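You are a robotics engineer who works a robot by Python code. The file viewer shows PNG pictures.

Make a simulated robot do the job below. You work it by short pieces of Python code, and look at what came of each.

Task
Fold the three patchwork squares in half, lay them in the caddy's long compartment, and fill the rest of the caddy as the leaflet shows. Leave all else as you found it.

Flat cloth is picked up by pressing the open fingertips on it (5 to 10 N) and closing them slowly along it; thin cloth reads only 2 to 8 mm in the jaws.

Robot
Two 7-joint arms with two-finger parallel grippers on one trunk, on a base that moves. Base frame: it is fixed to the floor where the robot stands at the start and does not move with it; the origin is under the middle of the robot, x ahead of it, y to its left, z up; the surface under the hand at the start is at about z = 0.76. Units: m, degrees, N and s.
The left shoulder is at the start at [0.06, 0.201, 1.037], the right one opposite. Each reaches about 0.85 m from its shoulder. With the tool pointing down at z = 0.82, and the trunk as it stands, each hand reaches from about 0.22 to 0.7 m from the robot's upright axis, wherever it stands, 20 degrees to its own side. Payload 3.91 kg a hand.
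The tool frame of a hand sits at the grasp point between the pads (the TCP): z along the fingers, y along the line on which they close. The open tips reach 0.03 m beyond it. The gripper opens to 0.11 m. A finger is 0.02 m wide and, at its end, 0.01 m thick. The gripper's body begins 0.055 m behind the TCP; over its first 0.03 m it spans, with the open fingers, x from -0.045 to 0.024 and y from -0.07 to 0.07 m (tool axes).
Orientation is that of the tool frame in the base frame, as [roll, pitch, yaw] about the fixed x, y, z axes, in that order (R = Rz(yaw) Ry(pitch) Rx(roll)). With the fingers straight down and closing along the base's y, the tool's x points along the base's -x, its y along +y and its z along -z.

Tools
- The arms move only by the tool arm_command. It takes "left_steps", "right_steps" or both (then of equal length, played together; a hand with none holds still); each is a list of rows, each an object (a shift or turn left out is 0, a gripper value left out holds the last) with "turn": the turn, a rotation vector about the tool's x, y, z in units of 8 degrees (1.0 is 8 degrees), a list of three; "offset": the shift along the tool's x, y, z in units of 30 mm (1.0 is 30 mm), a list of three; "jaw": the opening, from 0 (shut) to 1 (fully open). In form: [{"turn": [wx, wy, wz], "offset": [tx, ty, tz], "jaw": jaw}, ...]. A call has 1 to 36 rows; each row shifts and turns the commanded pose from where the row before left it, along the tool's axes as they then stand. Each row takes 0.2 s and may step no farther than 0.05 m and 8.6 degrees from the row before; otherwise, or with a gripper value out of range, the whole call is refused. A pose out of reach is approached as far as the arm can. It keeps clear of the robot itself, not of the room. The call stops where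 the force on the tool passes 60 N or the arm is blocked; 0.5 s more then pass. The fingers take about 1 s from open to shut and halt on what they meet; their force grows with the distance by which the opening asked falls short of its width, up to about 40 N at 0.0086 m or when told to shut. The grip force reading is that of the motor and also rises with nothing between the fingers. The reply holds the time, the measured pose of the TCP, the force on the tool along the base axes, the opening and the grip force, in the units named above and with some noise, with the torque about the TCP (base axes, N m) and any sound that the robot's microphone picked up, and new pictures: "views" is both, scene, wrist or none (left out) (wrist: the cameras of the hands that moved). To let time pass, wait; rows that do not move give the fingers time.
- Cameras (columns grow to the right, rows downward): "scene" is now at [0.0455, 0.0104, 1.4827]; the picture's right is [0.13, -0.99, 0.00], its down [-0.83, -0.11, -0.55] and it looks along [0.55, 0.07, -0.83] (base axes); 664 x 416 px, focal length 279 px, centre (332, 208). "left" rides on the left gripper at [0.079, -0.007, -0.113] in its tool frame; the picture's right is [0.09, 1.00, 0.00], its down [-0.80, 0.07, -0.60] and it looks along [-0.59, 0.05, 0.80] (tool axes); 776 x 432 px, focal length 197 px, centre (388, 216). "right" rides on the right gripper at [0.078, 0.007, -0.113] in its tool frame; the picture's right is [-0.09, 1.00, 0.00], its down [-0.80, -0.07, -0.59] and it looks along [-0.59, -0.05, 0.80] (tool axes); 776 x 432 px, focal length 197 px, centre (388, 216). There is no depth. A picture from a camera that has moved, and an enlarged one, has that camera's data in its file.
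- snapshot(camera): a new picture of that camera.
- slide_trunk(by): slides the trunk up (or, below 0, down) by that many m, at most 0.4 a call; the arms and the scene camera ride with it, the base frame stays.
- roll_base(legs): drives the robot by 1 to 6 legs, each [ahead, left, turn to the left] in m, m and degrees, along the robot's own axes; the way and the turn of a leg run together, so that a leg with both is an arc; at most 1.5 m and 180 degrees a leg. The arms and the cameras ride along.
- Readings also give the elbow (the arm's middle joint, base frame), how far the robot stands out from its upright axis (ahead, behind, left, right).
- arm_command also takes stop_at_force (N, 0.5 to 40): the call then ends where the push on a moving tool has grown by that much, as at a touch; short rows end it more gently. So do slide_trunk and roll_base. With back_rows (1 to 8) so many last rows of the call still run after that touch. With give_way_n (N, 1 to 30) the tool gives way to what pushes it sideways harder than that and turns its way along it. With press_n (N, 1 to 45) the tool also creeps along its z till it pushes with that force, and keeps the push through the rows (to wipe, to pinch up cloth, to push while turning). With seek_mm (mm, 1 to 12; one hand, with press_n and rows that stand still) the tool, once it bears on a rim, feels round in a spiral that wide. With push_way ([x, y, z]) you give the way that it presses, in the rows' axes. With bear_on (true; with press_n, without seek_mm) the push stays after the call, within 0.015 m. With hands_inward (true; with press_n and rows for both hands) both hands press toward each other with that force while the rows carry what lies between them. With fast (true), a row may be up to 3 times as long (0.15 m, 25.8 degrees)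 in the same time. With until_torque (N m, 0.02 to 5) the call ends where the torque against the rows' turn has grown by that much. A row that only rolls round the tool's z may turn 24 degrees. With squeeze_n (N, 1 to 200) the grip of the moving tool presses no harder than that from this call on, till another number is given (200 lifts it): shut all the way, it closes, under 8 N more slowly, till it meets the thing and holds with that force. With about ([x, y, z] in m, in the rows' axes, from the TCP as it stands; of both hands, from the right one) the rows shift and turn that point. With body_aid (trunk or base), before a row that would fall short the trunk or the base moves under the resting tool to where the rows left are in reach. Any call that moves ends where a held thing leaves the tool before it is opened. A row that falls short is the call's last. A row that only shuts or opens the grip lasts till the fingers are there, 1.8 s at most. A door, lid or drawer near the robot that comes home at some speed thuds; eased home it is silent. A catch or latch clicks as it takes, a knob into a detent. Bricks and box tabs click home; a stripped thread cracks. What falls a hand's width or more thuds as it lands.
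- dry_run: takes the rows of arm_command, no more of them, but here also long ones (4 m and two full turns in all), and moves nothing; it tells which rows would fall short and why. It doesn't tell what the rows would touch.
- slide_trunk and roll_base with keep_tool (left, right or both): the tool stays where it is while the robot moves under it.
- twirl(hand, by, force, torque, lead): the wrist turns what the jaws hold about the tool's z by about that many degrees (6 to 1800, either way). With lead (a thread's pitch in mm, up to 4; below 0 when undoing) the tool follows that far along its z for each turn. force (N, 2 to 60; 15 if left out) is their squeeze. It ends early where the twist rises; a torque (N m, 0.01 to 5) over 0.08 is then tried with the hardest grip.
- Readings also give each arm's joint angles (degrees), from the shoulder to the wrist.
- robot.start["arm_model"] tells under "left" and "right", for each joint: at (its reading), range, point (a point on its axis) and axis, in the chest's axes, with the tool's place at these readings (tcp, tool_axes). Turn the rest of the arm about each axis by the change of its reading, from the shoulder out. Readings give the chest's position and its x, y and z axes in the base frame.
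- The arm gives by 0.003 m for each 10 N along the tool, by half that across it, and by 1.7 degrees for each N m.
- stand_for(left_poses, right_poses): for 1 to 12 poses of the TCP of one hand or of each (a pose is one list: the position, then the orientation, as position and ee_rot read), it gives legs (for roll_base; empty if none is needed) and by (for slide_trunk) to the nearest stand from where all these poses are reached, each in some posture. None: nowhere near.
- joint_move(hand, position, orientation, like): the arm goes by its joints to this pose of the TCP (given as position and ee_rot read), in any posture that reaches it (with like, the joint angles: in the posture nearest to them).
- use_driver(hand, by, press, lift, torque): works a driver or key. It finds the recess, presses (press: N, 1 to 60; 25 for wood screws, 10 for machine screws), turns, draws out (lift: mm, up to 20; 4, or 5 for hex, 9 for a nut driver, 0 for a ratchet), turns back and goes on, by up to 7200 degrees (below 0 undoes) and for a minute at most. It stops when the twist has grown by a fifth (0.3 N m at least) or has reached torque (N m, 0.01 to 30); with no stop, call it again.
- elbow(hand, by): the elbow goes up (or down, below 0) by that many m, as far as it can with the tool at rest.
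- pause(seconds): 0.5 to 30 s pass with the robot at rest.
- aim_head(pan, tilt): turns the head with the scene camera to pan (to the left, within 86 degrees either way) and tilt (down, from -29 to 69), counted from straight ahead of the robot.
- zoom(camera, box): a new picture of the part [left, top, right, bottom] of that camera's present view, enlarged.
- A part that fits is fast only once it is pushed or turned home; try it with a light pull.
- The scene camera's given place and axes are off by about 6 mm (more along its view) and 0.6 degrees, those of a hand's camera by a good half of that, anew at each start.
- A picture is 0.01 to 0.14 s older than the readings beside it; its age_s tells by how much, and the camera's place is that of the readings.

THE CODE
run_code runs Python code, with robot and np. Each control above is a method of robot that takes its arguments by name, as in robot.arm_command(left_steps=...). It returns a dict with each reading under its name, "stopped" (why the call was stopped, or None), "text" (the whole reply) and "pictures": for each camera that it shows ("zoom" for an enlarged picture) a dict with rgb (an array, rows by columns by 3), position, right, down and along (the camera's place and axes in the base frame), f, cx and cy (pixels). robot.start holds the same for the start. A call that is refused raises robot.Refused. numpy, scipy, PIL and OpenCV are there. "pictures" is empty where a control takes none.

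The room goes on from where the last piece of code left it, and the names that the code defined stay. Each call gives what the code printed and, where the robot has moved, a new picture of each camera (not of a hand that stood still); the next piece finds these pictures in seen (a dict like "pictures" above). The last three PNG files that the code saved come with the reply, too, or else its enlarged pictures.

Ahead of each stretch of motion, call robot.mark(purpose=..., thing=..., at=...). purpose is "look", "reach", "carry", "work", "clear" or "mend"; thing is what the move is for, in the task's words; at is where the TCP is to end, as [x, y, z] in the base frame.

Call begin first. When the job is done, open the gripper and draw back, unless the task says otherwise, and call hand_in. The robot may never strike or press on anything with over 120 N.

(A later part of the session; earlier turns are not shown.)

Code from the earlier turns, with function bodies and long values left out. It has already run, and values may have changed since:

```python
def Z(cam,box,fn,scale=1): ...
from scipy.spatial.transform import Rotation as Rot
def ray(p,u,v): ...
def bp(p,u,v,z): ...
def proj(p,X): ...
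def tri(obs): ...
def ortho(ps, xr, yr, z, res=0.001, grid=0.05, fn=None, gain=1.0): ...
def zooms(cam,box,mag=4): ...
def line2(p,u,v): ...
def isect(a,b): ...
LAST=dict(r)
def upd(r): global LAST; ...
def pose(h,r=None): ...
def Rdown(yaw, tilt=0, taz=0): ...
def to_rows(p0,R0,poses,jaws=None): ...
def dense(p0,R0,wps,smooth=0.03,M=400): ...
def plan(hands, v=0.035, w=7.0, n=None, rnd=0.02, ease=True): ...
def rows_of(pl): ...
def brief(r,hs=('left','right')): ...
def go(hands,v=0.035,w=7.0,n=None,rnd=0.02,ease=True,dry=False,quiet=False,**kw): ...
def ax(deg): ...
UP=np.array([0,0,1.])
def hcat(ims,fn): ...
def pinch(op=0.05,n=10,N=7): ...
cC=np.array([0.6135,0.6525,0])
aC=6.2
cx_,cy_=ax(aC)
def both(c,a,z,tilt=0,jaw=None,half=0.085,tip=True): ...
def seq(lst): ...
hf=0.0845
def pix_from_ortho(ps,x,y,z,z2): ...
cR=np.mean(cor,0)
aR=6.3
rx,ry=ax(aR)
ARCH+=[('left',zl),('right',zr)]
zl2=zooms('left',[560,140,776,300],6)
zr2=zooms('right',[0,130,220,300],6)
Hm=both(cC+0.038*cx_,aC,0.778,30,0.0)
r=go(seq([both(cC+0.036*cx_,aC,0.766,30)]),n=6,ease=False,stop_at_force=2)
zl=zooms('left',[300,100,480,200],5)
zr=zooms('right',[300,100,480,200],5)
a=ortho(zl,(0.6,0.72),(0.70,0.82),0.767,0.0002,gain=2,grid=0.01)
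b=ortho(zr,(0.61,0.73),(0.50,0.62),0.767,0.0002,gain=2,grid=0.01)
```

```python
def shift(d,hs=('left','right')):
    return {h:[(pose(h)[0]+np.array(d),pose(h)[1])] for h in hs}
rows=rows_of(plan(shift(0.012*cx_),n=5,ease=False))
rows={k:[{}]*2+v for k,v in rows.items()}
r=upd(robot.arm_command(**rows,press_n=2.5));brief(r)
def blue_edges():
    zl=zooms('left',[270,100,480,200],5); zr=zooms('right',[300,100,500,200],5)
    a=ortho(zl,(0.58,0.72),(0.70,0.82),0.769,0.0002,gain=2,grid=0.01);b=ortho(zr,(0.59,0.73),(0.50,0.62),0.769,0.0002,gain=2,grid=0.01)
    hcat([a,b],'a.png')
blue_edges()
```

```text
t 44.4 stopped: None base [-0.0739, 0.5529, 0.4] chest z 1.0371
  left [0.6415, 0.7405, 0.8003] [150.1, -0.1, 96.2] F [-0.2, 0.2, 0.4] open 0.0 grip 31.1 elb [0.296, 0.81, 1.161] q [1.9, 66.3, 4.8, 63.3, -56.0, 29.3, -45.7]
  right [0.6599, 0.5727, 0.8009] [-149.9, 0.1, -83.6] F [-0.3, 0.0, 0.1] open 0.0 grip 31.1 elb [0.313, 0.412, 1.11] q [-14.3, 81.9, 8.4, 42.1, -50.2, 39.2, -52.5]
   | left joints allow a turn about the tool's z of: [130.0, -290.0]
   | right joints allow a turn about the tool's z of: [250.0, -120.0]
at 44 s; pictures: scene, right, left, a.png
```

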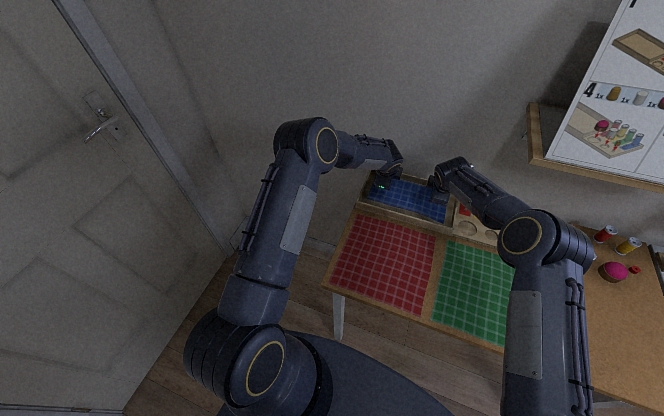

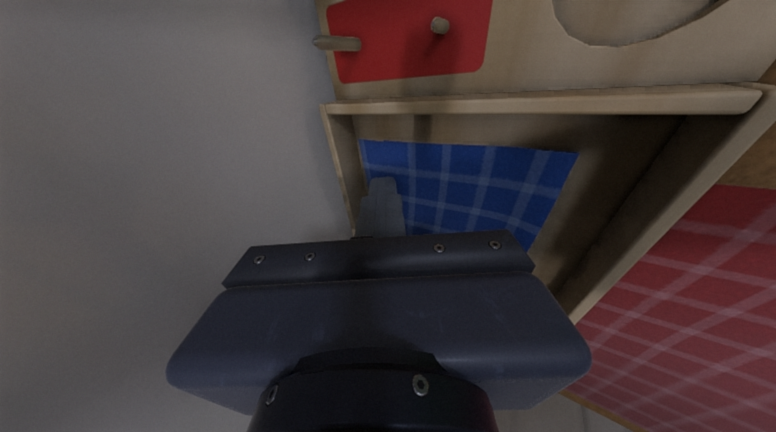

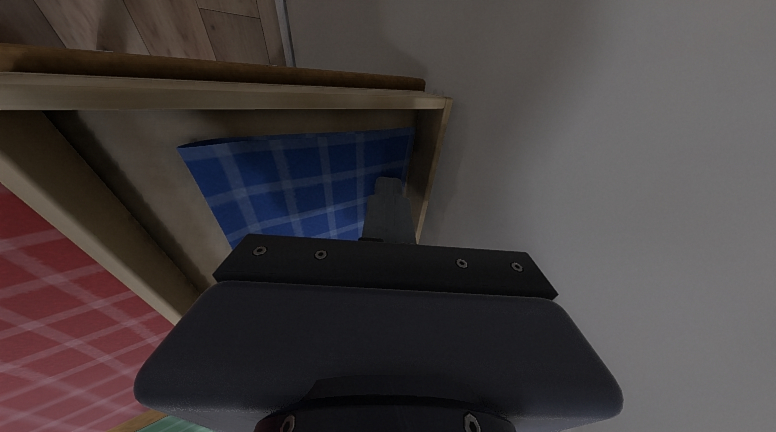

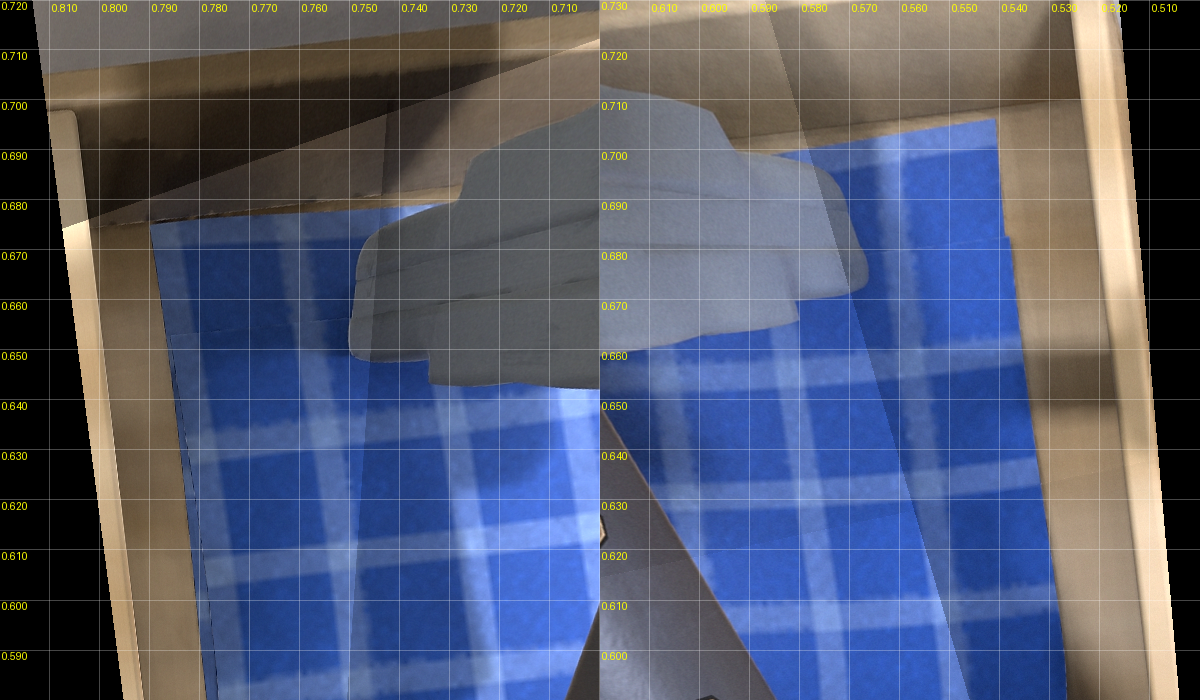

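```python
Hh=both(cR-0.004*rx,aR,0.7655,0,0.044)
robot.mark(purpose='reach',thing='red patchwork square',at=list(Hh['left'][0]))
r=go(seq([both(cC+0.03*cx_,aC,0.815,30),both(cC-0.10*cx_,aC,0.83,18,0.044),both(cR+0.005*rx,aR,0.80,0),Hh]),v=0.03,w=6)
t0={h:np.array(r[h+'_torque']) for h in ('left','right')}
r=upd(robot.arm_command(left_steps=[{}]*5,right_steps=[{}]*5,press_n=9));brief(r)
for h in t0: print(h,t0[h],r[h+'_torque'])
```

```text
t 48.2 stopped: None base [-0.0739, 0.5529, 0.4] chest z 1.0371
  left [0.3667, 0.7235, 0.7949] [179.8, -0.1, 96.2] F [0.1, 0.0, -0.1] open 0.0439 grip 0.0 elb [0.229, 0.843, 1.255] q [2.2, 45.8, 6.1, 108.7, -46.2, 35.2, -41.6]
  right [0.3837, 0.5541, 0.7952] [-179.9, 0.0, -84.0] F [-0.3, 0.2, 0.4] open 0.0439 grip 0.1 elb [0.266, 0.374, 1.229] q [-17.6, 59.3, 9.3, 94.0, -40.8, 42.9, -38.6]
   | left joints allow a turn about the tool's z of: [150.0, -300.0]
   | right joints allow a turn about the tool's z of: [280.0, -150.0]
t 49.5 stopped: None base [-0.0739, 0.5529, 0.4] chest z 1.0372
  left [0.3665, 0.7233, 0.7911] [179.9, -0.1, 96.2] F [-0.4, 1.1, 7.0] open 0.0439 grip 0.1 elb [0.232, 0.842, 1.252] q [2.3, 46.6, 6.0, 108.3, -46.3, 35.0, -41.6]
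  right [0.3836, 0.554, 0.7912] [-180.0, 0.0, -84.0] F [-1.7, -0.8, 10.5] open 0.0439 grip 0.1 elb [0.268, 0.375, 1.226] q [-17.5, 60.0, 9.1, 93.7, -41.0, 42.6, -38.6]
   | left joints allow a turn about the tool's z of: [150.0, -300.0]
   | right joints allow a turn about the tool's z of: [280.0, -150.0]
left [-0.01  0.01  0.01] [0.01, 0.08, 0.0]
right [-0.01 -0.05 -0.01] [-0.07, 0.09, 0.01]
at 50 s; pictures: scene, right, left
```

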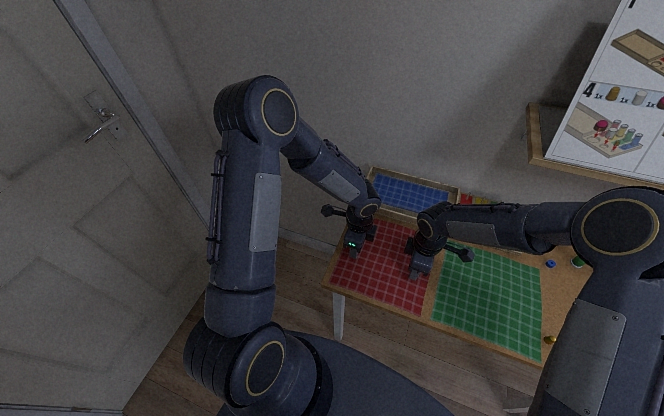

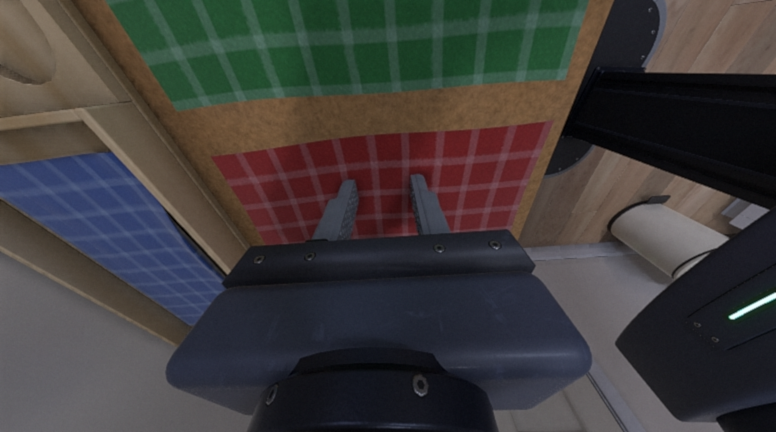

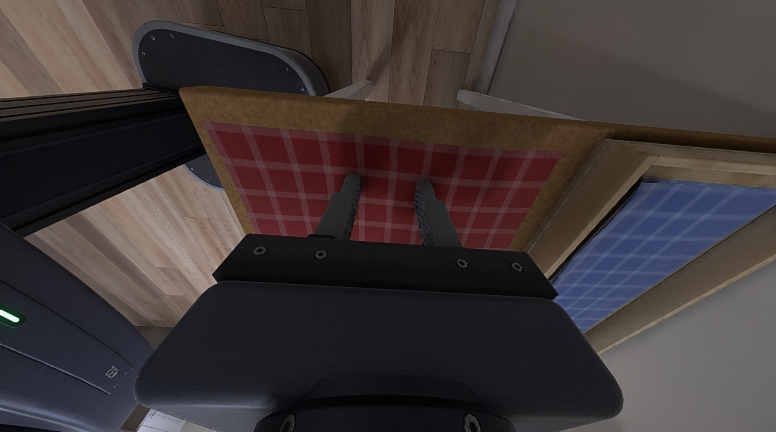

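```python
robot.mark(purpose='work',thing='red patchwork square',at=list(pose('left')[0]))
r=pinch(0.044,5,8)
def halves(c,z=0.761):
    zl=zooms('left',[180,80,580,260],4); zr=zooms('right',[200,100,580,260],4)
    a=ortho(zl,(c[0]-0.16,c[0]+0.14),(c[1]+0.02,c[1]+0.17),z,0.0004,gain=1.5,grid=0.02);b=ortho(zr,(c[0]-0.14,c[0]+0.16),(c[1]-0.17,c[1]-0.02),z,0.0004,gain=1.5,grid=0.02)
    hcat([a,b],'a.png')
halves(cR)
```

```text
t 56.9 stopped: None base [-0.0739, 0.5529, 0.4] chest z 1.0371
  left [0.367, 0.723, 0.7911] [179.9, 0.2, 96.0] F [0.1, -0.8, 7.2] open 0.002 grip 21.6 elb [0.231, 0.843, 1.252] q [2.5, 46.5, 6.2, 108.3, -46.1, 34.9, -42.0]
  right [0.3844, 0.5552, 0.7913] [-179.7, 0.1, -83.8] F [0.6, 0.8, 8.0] open 0.0022 grip 15.4 elb [0.268, 0.376, 1.227] q [-17.7, 60.0, 9.1, 93.7, -41.2, 42.4, -38.5]
   | left joints allow a turn about the tool's z of: [150.0, -300.0]
   | right joints allow a turn about the tool's z of: [280.0, -150.0]
at 57 s; pictures: scene, right, left, a.png
```

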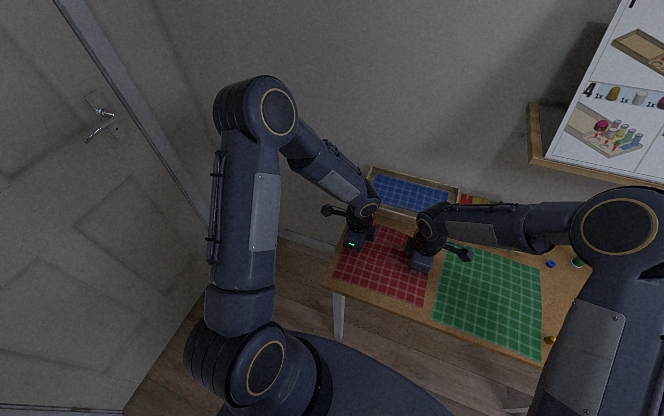

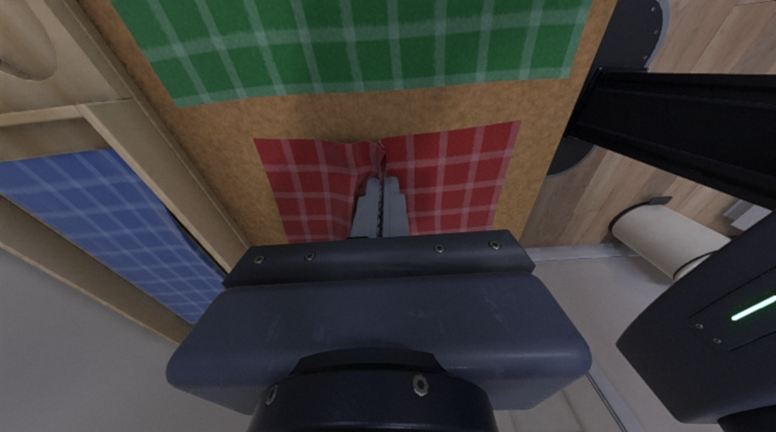

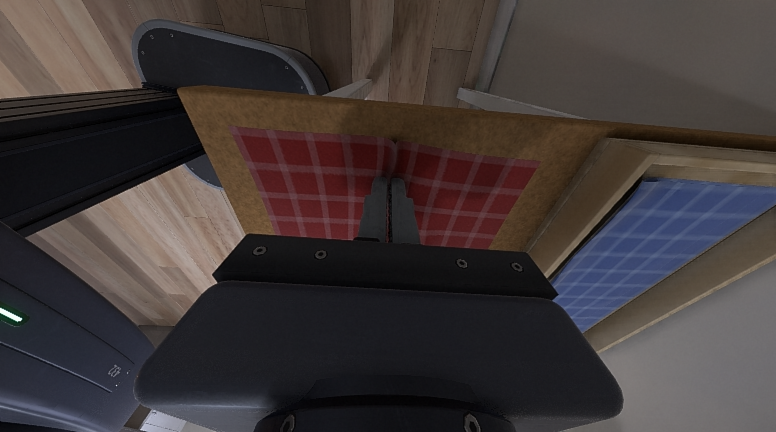

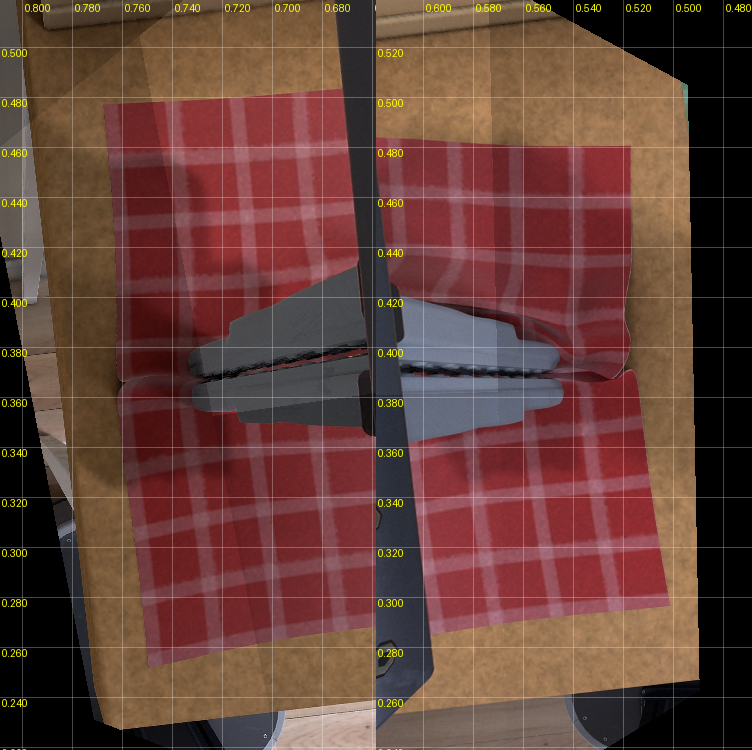

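```python
Hu=both(cR+0.012*rx,aC,0.922,5,half=hf)
robot.mark(purpose='work',thing='red patchwork square',at=list(Hu['left'][0]))
r=go(seq([both(cR-0.004*rx,aR,0.86,0,half=hf),Hu]),v=0.022)
Z('scene',[320,180,470,300],'a.png',1.5)
Z('left',[300,80,480,200],'b.png',1)
Z('right',[290,80,470,200],'c.png',1)
```

```text
t 59.2 stopped: None base [-0.0739, 0.5529, 0.4] chest z 1.0371
  left [0.3783, 0.7242, 0.9489] [174.9, -0.1, 96.4] F [0.4, -1.9, -0.7] open 0.0018 grip 22.1 elb [0.134, 0.859, 1.322] q [0.9, 25.9, 14.9, 106.3, -35.3, 53.5, -49.7]
  right [0.3971, 0.5561, 0.9488] [-175.1, 0.0, -83.8] F [-0.1, 1.9, 0.1] open 0.0022 grip 14.5 elb [0.203, 0.339, 1.299] q [-20.2, 42.5, 15.1, 91.4, -34.9, 59.0, -43.2]
   | left joints allow a turn about the tool's z of: [140.0, -300.0]
   | right joints allow a turn about the tool's z of: [280.0, -140.0]
at 60 s; pictures: scene, right, left, a.png, b.png, c.png
```

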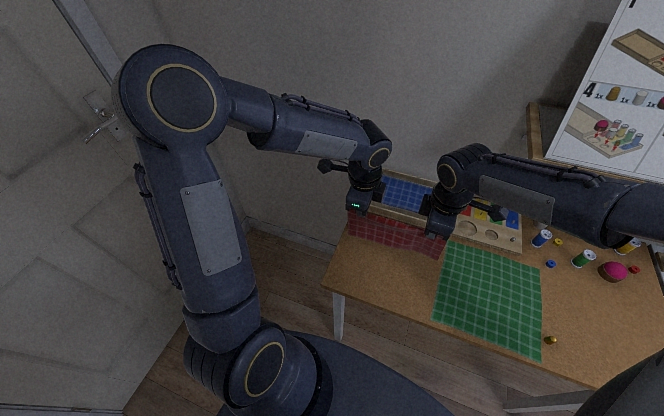

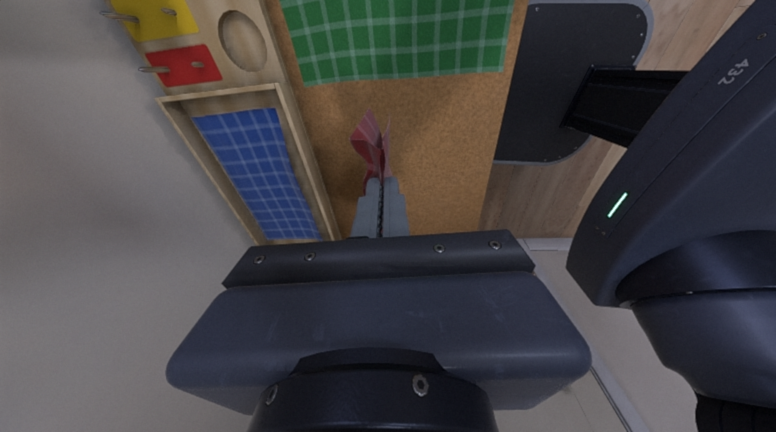

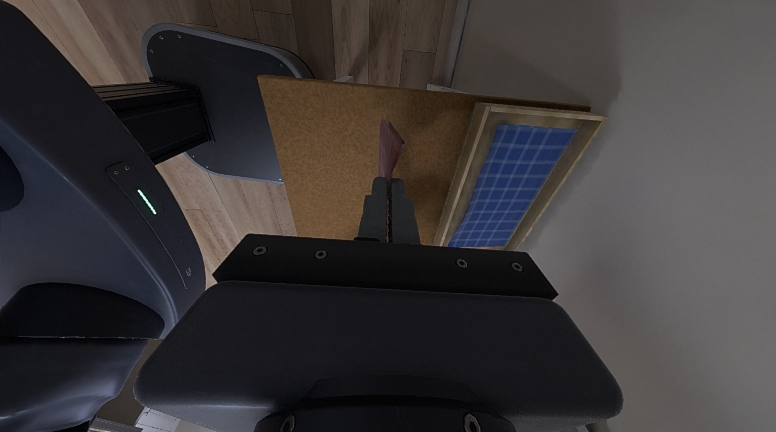

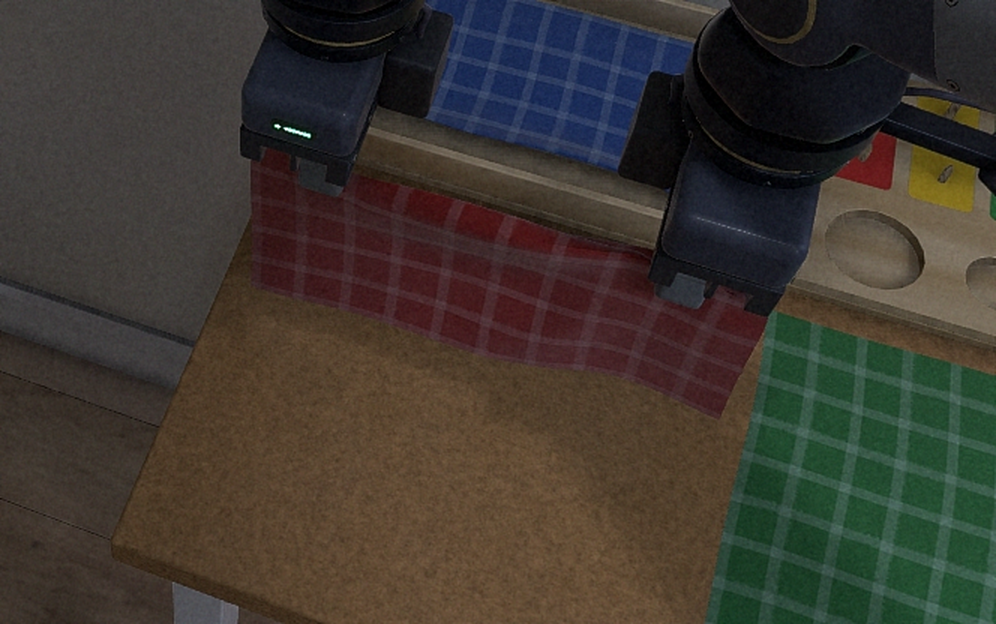

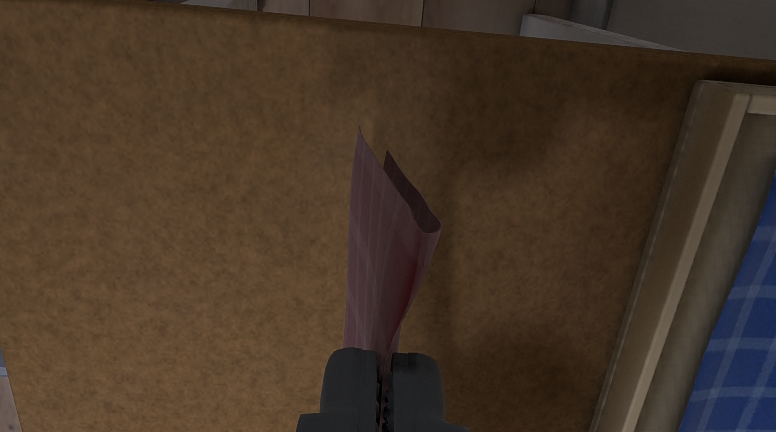

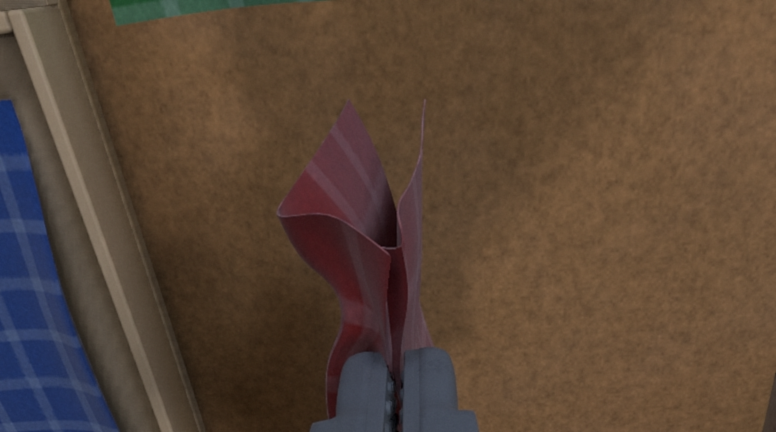

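```python
hf=0.0838
def bothd(o,z,tilt,dr=(0,0),jaw=None,dy=0):
    B=both(cC+o*cx_+dy*cy_,aC,z,tilt,jaw,half=hf)
    p,R,j=B['right'];B['right']=(p+dr[0]*cx_+dr[1]*UP,R,j);return B
W1=[bothd(-0.12,0.925,25),bothd(0.02,0.912,45,(0,-0.006)),bothd(0.058,0.892,45,(0,-0.012))]
W2=[bothd(0.04,0.875,45,(0.002,-0.011)),bothd(0.012,0.853,45,(0.005,-0.008)),bothd(-0.02,0.825,45,(0.008,-0.004)),bothd(-0.046,0.799,45,(0.010,0))]
robot.mark(purpose='carry',thing='red patchwork square',at=list(W2[-1]['left'][0]))
r=go(seq(W1),v=0.025,w=5)
Z('left',[220,40,560,260],'a.png',1);Z('right',[220,40,560,260],'b.png',1)
```

```text
t 62.6 stopped: None base [-0.0739, 0.5529, 0.4] chest z 1.0374
  left [0.6412, 0.7393, 0.9126] [135.1, -0.1, 96.2] F [0.6, -1.5, -0.2] open 0.0018 grip 20.9 elb [0.252, 0.793, 1.243] q [-7.2, 52.3, -4.9, 77.0, -75.3, 19.2, -20.2]
  right [0.6596, 0.5723, 0.9009] [-135.3, -0.1, -83.6] F [-0.1, 1.3, 0.2] open 0.0022 grip 15.0 elb [0.279, 0.414, 1.198] q [-21.6, 67.5, -2.5, 59.8, -62.4, 25.6, -31.4]
   | left joints allow a turn about the tool's z of: [150.0, -300.0]
   | right joints allow a turn about the tool's z of: [280.0, -140.0]
at 63 s; pictures: scene, right, left, a.png, b.png
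```

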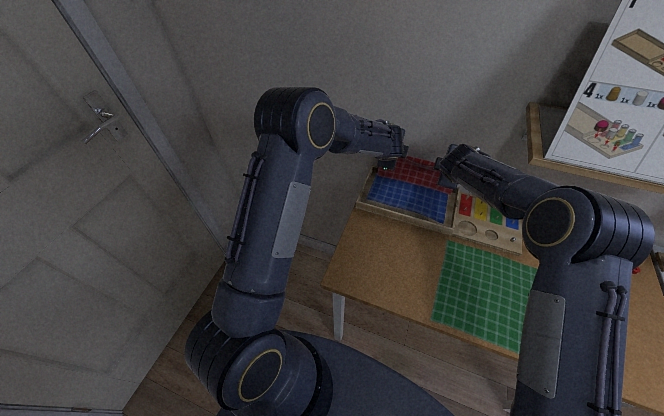

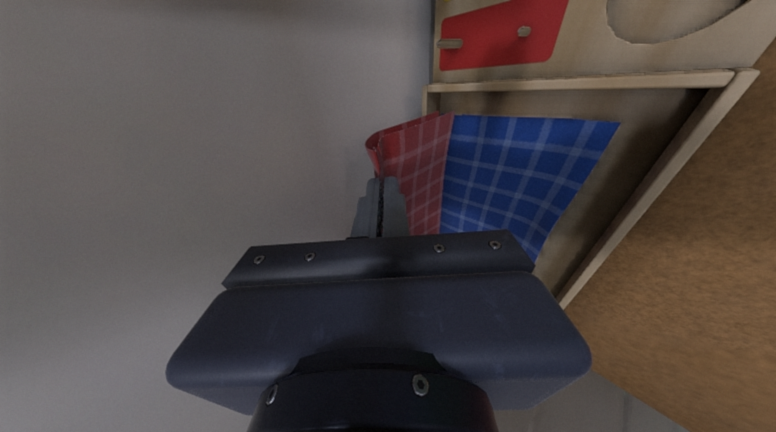

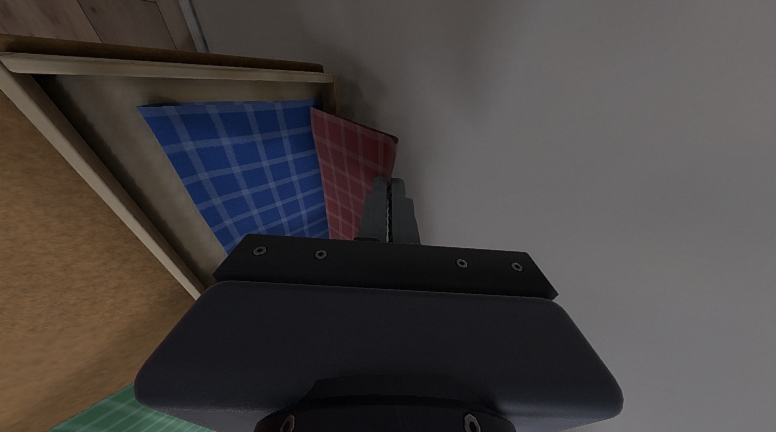

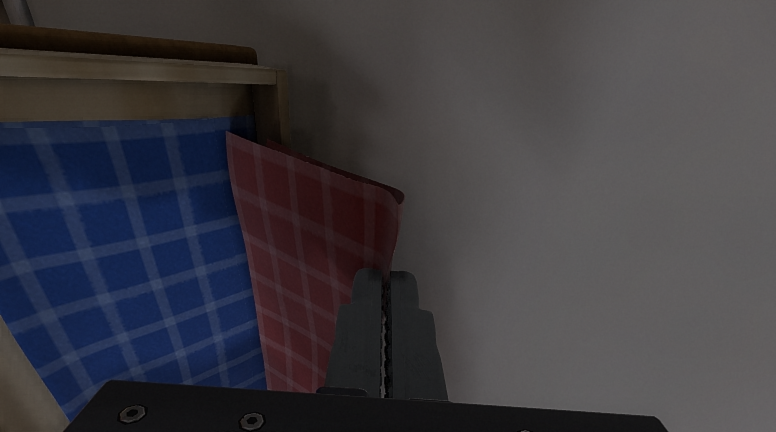

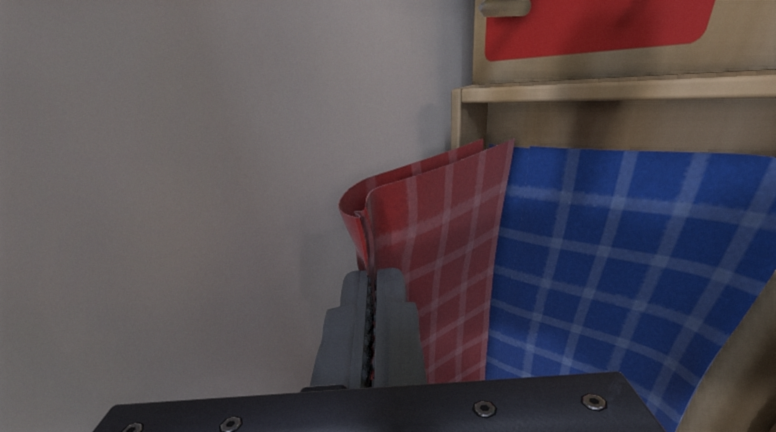

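```python
r=go(seq(W2),v=0.015,w=5)
Z('scene',[350,150,480,240],'c.png',1.5)
Z('left',[300,80,500,220],'a.png',1);Z('right',[280,80,480,220],'b.png',1)
```

```text
t 68.0 stopped: None base [-0.0739, 0.5528, 0.4] chest z 1.0373
  left [0.5382, 0.7288, 0.8203] [135.2, 0.0, 96.3] F [0.7, -0.9, 0.1] open 0.0018 grip 21.9 elb [0.258, 0.81, 1.231] q [-2.8, 53.4, -0.8, 101.1, -136.2, 28.7, 41.6]
  right [0.5657, 0.564, 0.8202] [-134.9, 0.1, -84.1] F [-0.2, 0.6, -0.5] open 0.0022 grip 15.5 elb [0.185, 0.592, 1.168] q [-54.0, 83.2, -55.0, 85.1, -60.9, -13.1, 14.4]
   | left joints allow a turn about the tool's z of: [260.0, -220.0]
   | right joints allow a turn about the tool's z of: [360.0, -220.0]
at 68 s; pictures: scene, right, left, c.png, a.png, b.png
```

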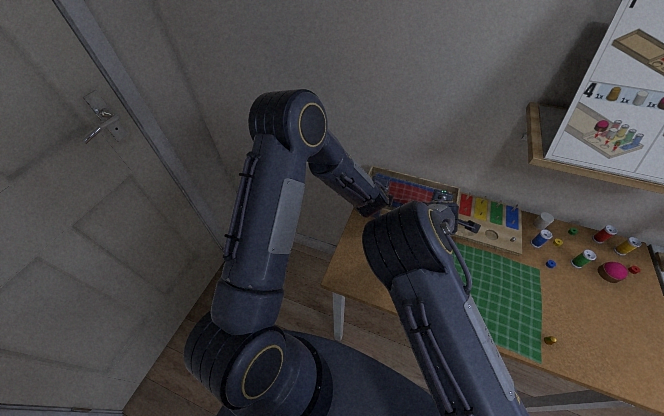

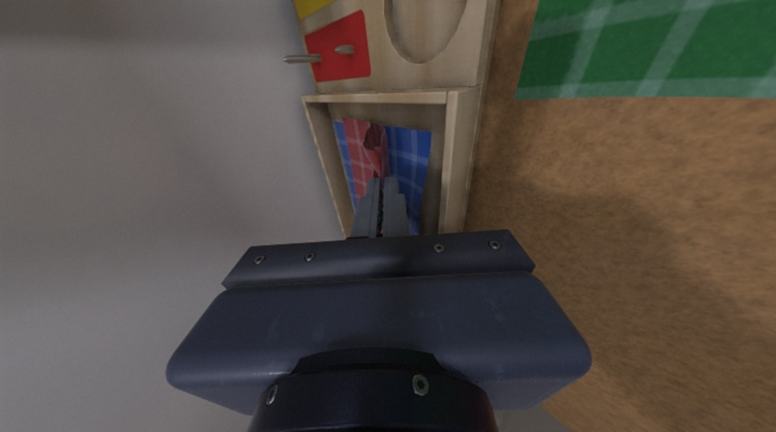

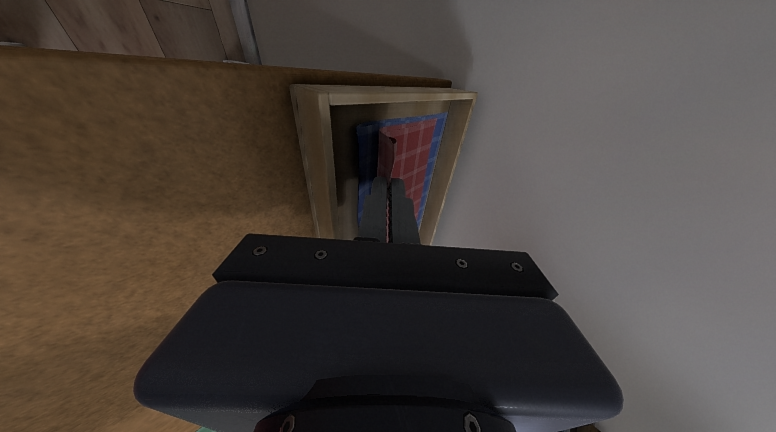

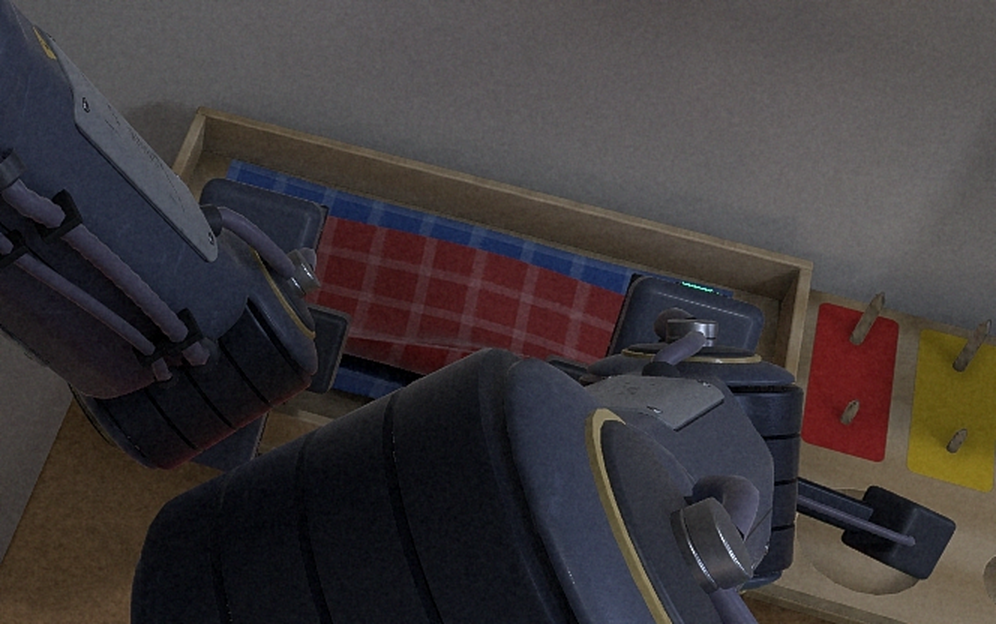

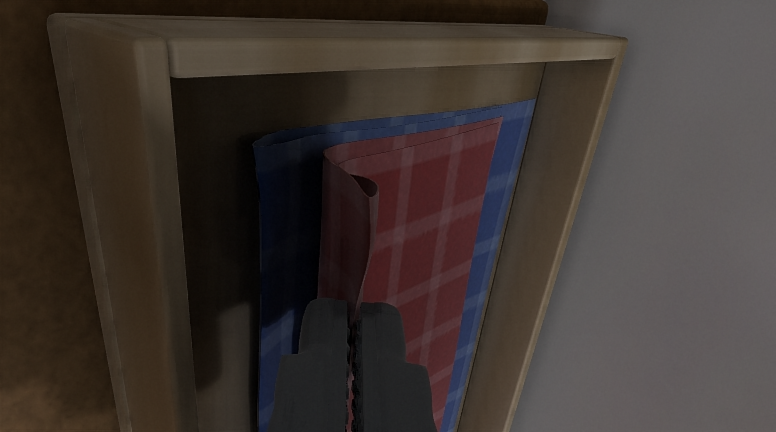

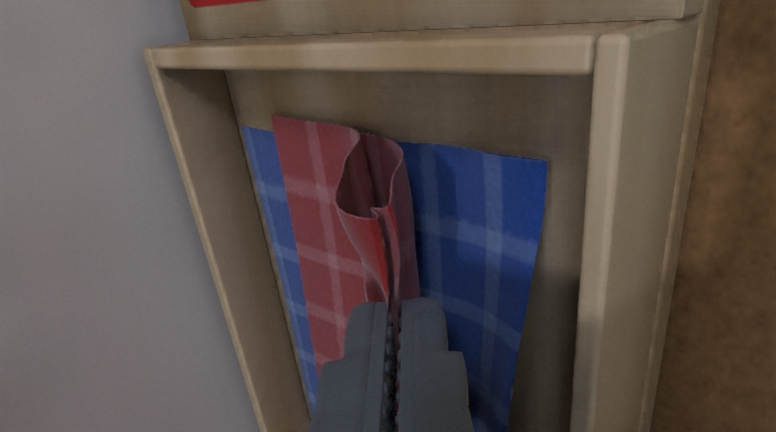

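```python
r=go(seq([bothd(-0.050,0.799,45,(0.002,0))]),n=3)
robot.mark(purpose='clear',thing='red patchwork square',at=list(both(cC-0.11*cx_,aC,0.84,30)['left'][0]))
r=go(seq([bothd(-0.053,0.802,45,(0.002,0),jaw=0.018)]),n=3,quiet=True)
r=go(seq([bothd(-0.08,0.827,42),bothd(-0.115,0.842,28)]),v=0.02)
Z('left',[300,60,560,240],'a.png',1);Z('right',[220,60,480,240],'b.png',1)
```

```text
t 69.0 stopped: None base [-0.0739, 0.5529, 0.4] chest z 1.0373
  left [0.533, 0.7275, 0.8199] [134.8, -0.1, 96.2] F [0.7, -0.7, -0.1] open 0.0018 grip 22.3 elb [0.257, 0.812, 1.231] q [-2.5, 53.3, -0.1, 102.4, -137.4, 30.2, 42.5]
  right [0.5535, 0.5618, 0.8195] [-134.9, 0.0, -84.1] F [-0.4, 0.9, -0.1] open 0.0022 grip 14.5 elb [0.173, 0.603, 1.164] q [-56.5, 84.5, -57.2, 88.1, -56.9, -15.4, 12.7]
   | left joints allow a turn about the tool's z of: [260.0, -220.0]
   | right joints allow a turn about the tool's z of: [360.0, -220.0]
t 71.7 stopped: None base [-0.0739, 0.5529, 0.4] chest z 1.0377
  left [0.476, 0.7225, 0.8685] [151.9, 0.1, 95.9] F [0.3, 0.0, -0.2] open 0.0178 grip 0.1 elb [0.201, 0.789, 1.296] q [-14.3, 41.0, -10.4, 105.7, -68.3, 18.5, -18.3]
  right [0.4936, 0.5557, 0.8687] [-152.0, -0.1, -83.6] F [-0.1, 0.1, 0.2] open 0.0182 grip 0.0 elb [0.134, 0.6, 1.212] q [-63.5, 76.7, -64.8, 92.1, -109.7, -33.0, 60.4]
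   | left joints allow a turn about the tool's z of: [160.0, -190.0]
   | right joints allow a turn about the tool's z of: [110.0, -270.0]
at 72 s; pictures: scene, right, left, a.png, b.png
```

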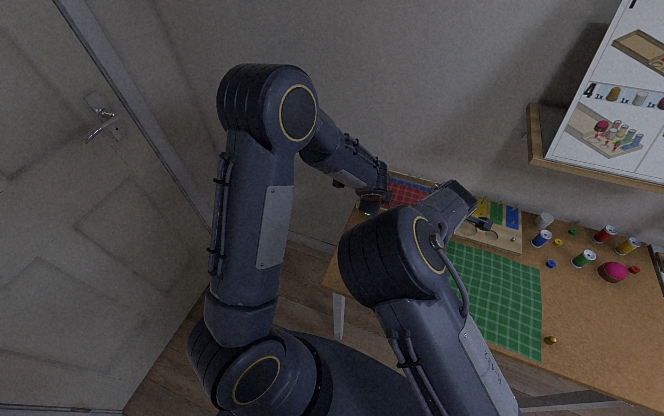

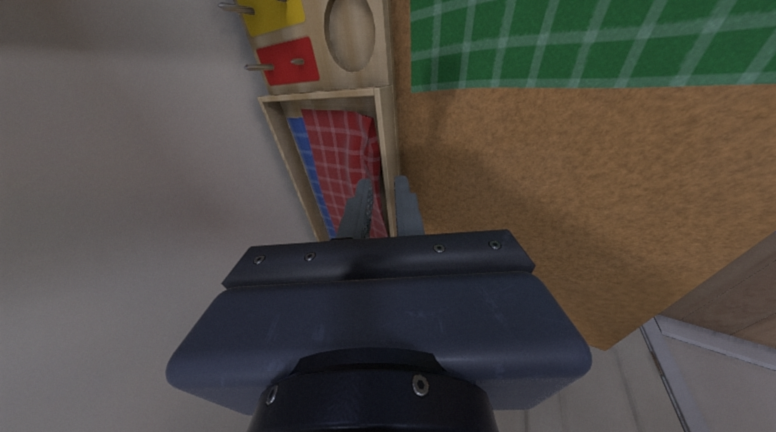

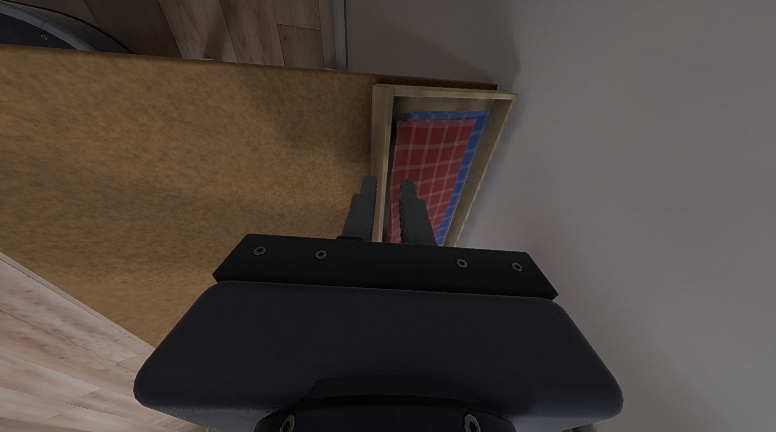

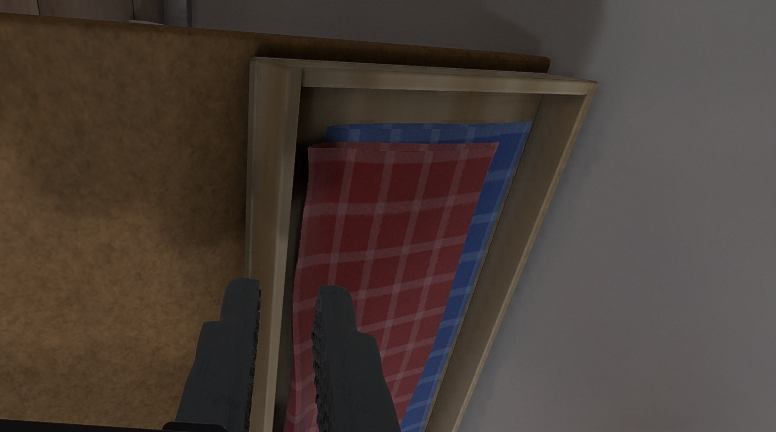

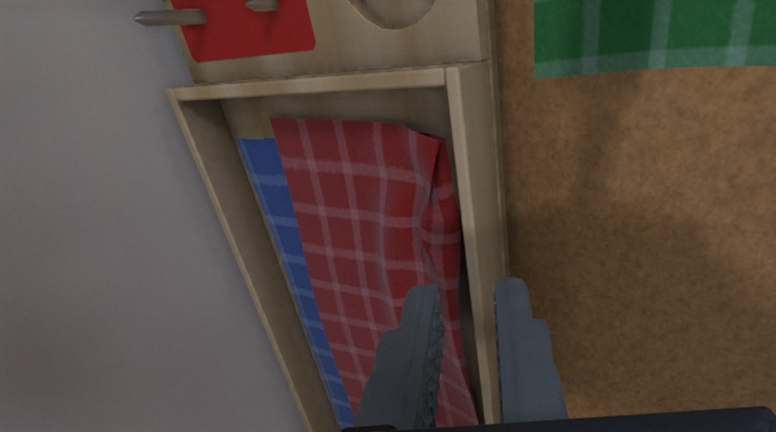

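```python
AM=robot.start['arm_model']
def chest(r=None):
    r=r or LAST
    return np.array(r['chest position']),np.array(r['chest axes']).T
def fk(h,q,ch=None):
    m=AM[h];P=np.array(m['point'],float);A=np.array(m['axis'],float);A/=np.linalg.norm(A,axis=1)[:,None]
    Rr=np.eye(3);t=np.zeros(3);pts=[];axs=[]
    for i in range(7):
        pts.append(Rr@P[i]+t);axs.append(Rr@A[i])
        Ri=Rot.from_rotvec(A[i]*np.radians(q[i]-m['at'][i])).as_matrix()
        t=Rr@(P[i]-Ri@P[i])+t;Rr=Rr@Ri
    tcp=Rr@np.array(m['tcp'])+t;Rt=Rr@np.array(m['tool_axes']).T
    c,C=ch or chest()
    return c+C@tcp,Rot.from_matrix(C@Rt),np.array([c+C@p for p in pts]),np.array([C@a for a in axs])
for h in ('left','right'):
    p,R,pts,_=fk(h,LAST[h+'_joint angles']);print(p,R.as_euler('xyz',degrees=True),pts[3],LAST[h+'_position'],LAST[h+'_elbow'])
def ik(h,p,R,q0,ch=None,it=100):
    q=np.array(q0,float);rg=np.array(AM[h]['range'])
    for _ in range(it):
        pp,RR,pts,axs=fk(h,q,ch)
        e=np.concatenate([p-pp,0.3*(R*RR.inv()).as_rotvec()])
        if np.linalg.norm(e)<1e-5:break
        J=np.array([np.concatenate([np.cross(axs[i],pp-pts[i]),0.3*axs[i]]) for i in range(7)]).T
        dq=J.T@np.linalg.solve(J@J.T+1e-4*np.eye(6),e);dq*=min(1,0.2/np.abs(dq).max())
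        q=np.clip(q+np.degrees(dq),rg[:,0],rg[:,1])
    return q,np.linalg.norm(e)
zg=zooms('scene',[420,220,600,380],4)
ortho(zg,(0.24,0.58),(0.18,0.53),0.761,0.0005,gain=1.4,fn='a.png')
cor=[np.array([0.5235,0.4985]),np.array([0.2785,0.479]),np.array([0.547,0.2515]),np.array([0.294,0.231])]
cG=np.append(np.mean(cor,0),0);aG=4.6;gx,gy=ax(aG);print(cG)
Hg=both(cG-0.004*gx,aG,0.80,0,0.044)
qg,e=ik('right',Hg['right'][0],Hg['right'][1],[-10,50,10,100,-25,42,-70]);print(qg,e,fk('right',qg)[2][3])
ql,e=ik('left',Hg['left'][0],Hg['left'][1],[-20,55,5,95,-50,45,-20]);print(ql,e,fk('left',ql)[2][3])
q0=np.array(LAST['right_joint angles'])
for s in np.linspace(0,1,9):
    p,R,pts,_=fk('right',q0+s*(qg-q0));print(p+R.apply([0,0,0.03]),R.apply([0,0,1]),'wr',pts[5],'el',pts[3])
```

```text
[0.4749 0.7219 0.8695] [151.8157   0.1736  95.9026] [0.2025 0.7896 1.2961] [0.476, 0.7225, 0.8685] [0.201, 0.789, 1.296]
[0.4925 0.5553 0.8696] [-151.9235   -0.0783  -83.6281] [0.1353 0.6003 1.2117] [0.4936, 0.5557, 0.8687] [0.134, 0.6, 1.212]
[0.4108 0.365  0.    ]
[  9.0767  40.9769  -0.1157  97.3448 -29.9728  42.3796 -80.9984] 4.810932034118538e-07 [0.2093 0.2304 1.2655]
[-25.2054  66.9827  15.9953  76.2594 -38.6973  56.5098 -25.4381] 9.611602049799698e-06 [0.2697 0.6748 1.2072]
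[0.5065 0.5568 0.8431] [ 0.4679  0.051  -0.8823] wr [0.3966 0.5448 1.0505] el [0.1353 0.6003 1.2117]
[0.5343 0.5296 0.8274] [ 0.5287  0.099  -0.843 ] wr [0.4101 0.5063 1.0255] el [0.176  0.5612 1.2244]
[0.5548 0.4879 0.8167] [ 0.5829  0.0716 -0.8094] wr [0.4179 0.471  1.0069] el [0.2088 0.516  1.2341]
[0.5626 0.436  0.807 ] [ 0.5984 -0.0097 -0.8012] wr [0.4221 0.4383 0.9953] el [0.2326 0.4667 1.2416]
[0.5544 0.3819 0.7969] [ 0.5548 -0.1069 -0.8251] wr [0.4241 0.407  0.9908] el [0.2467 0.4152 1.2473]
[0.5305 0.3343 0.7876] [ 0.4513 -0.1779 -0.8744] wr [0.4245 0.376  0.9931] el [0.2508 0.3638 1.252 ]
[0.495  0.3001 0.7824] [ 0.3053 -0.19   -0.9331] wr [0.4233 0.3446 1.0017] el [0.2453 0.3146 1.2562]
[0.454  0.2823 0.7854] [ 0.1453 -0.1288 -0.981 ] wr [0.4199 0.3125 1.016 ] el [0.231  0.2695 1.2605]
[0.4136 0.28   0.8   ] [ 0. -0. -1.] wr [0.4136 0.2799 1.035 ] el [0.2093 0.2304 1.2655]
at 72 s; pictures: a.png
```

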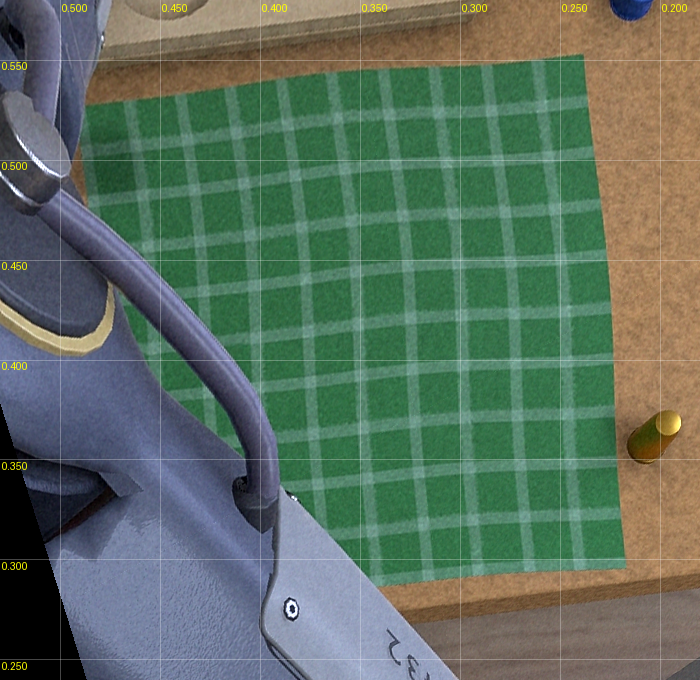

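```python
def eul(R): return [float(a) for a in R.as_euler('xyz',degrees=True)]
Hg1=both(cG-0.004*gx,aG,0.85,0,0.044)
qg,e=ik('right',Hg1['right'][0],Hg1['right'][1],[0,42,8,97,-28,48,-76]);print(qg)
Hg=both(cG-0.004*gx,aG,0.78,0,0.044)
robot.mark(purpose='reach',thing='green patchwork square',at=list(Hg['right'][0]))
r=upd(robot.joint_move(hand='right',position=[float(a) for a in Hg1['right'][0]],orientation=eul(Hg1['right'][1]),like=[float(a) for a in qg]));brief(r)
zs=zooms('scene',[350,150,480,240],5)
ortho(zs,(0.5,0.76),(0.48,0.83),0.773,0.0004,gain=1.8,fn='b.png')
Hm_={'left':[(Hg['left'][0]+np.array([0.015,0.06,0.045]),Rdown(90+aG,5,aG),0.044),Hg['left']],'right':[(Hg['right'][0]+np.array([0,0,0.02]),Hg['right'][1],0.044),Hg['right']]}
r=go(Hm_,v=0.03,w=6)
zl=zooms('left',[130,40,700,260],4); zr=zooms('right',[60,0,600,260],4)
ARCH+=[('left',zl),('right',zr)];ZL6,ZR6=zl,zr
a=ortho(zl,(0.24,0.6),(0.35,0.55),0.761,0.0005,gain=1.3);b=ortho(zr,(0.24,0.6),(0.18,0.38),0.761,0.0005,gain=1.3)
hcat([a,b],'a.png')
```

```text
[  9.4584  35.0498   3.5386  96.74   -29.2948  49.7092 -81.4653]
t 75.1 stopped: None base [-0.0739, 0.5529, 0.4] chest z 1.0373
  left [0.4762, 0.7215, 0.8684] [151.9, 0.1, 95.9] F [0.2, 0.1, 0.0] open 0.0178 grip 0.0 elb [0.201, 0.789, 1.296] q [-14.3, 41.0, -10.3, 105.7, -68.3, 18.6, -18.3]
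  right [0.4138, 0.2794, 0.8797] [179.9, 0.2, -85.3] F [0.3, 0.3, 0.5] open 0.0182 grip 0.1 elb [0.179, 0.225, 1.287] q [9.6, 34.8, 3.6, 96.9, -29.1, 49.8, -81.8]
t 78.8 stopped: None base [-0.0739, 0.5529, 0.4] chest z 1.0373
  left [0.3999, 0.4494, 0.8101] [179.8, -0.1, 94.9] F [0.2, 0.1, -0.1] open 0.0437 grip 0.1 elb [0.269, 0.665, 1.203] q [-26.4, 68.3, 12.9, 76.8, -37.2, 53.3, -25.7]
  right [0.4137, 0.2803, 0.8106] [-180.0, -0.2, -85.3] F [-0.5, 0.2, 0.4] open 0.0441 grip 0.1 elb [0.217, 0.227, 1.255] q [10.3, 43.1, 0.8, 97.7, -32.8, 40.2, -78.7]
   | left joints allow a turn about the tool's z of: [160.0, -250.0]
   | right joints allow a turn about the tool's z of: [320.0, -110.0]
at 79 s; pictures: scene, right, left, b.png, a.png
```

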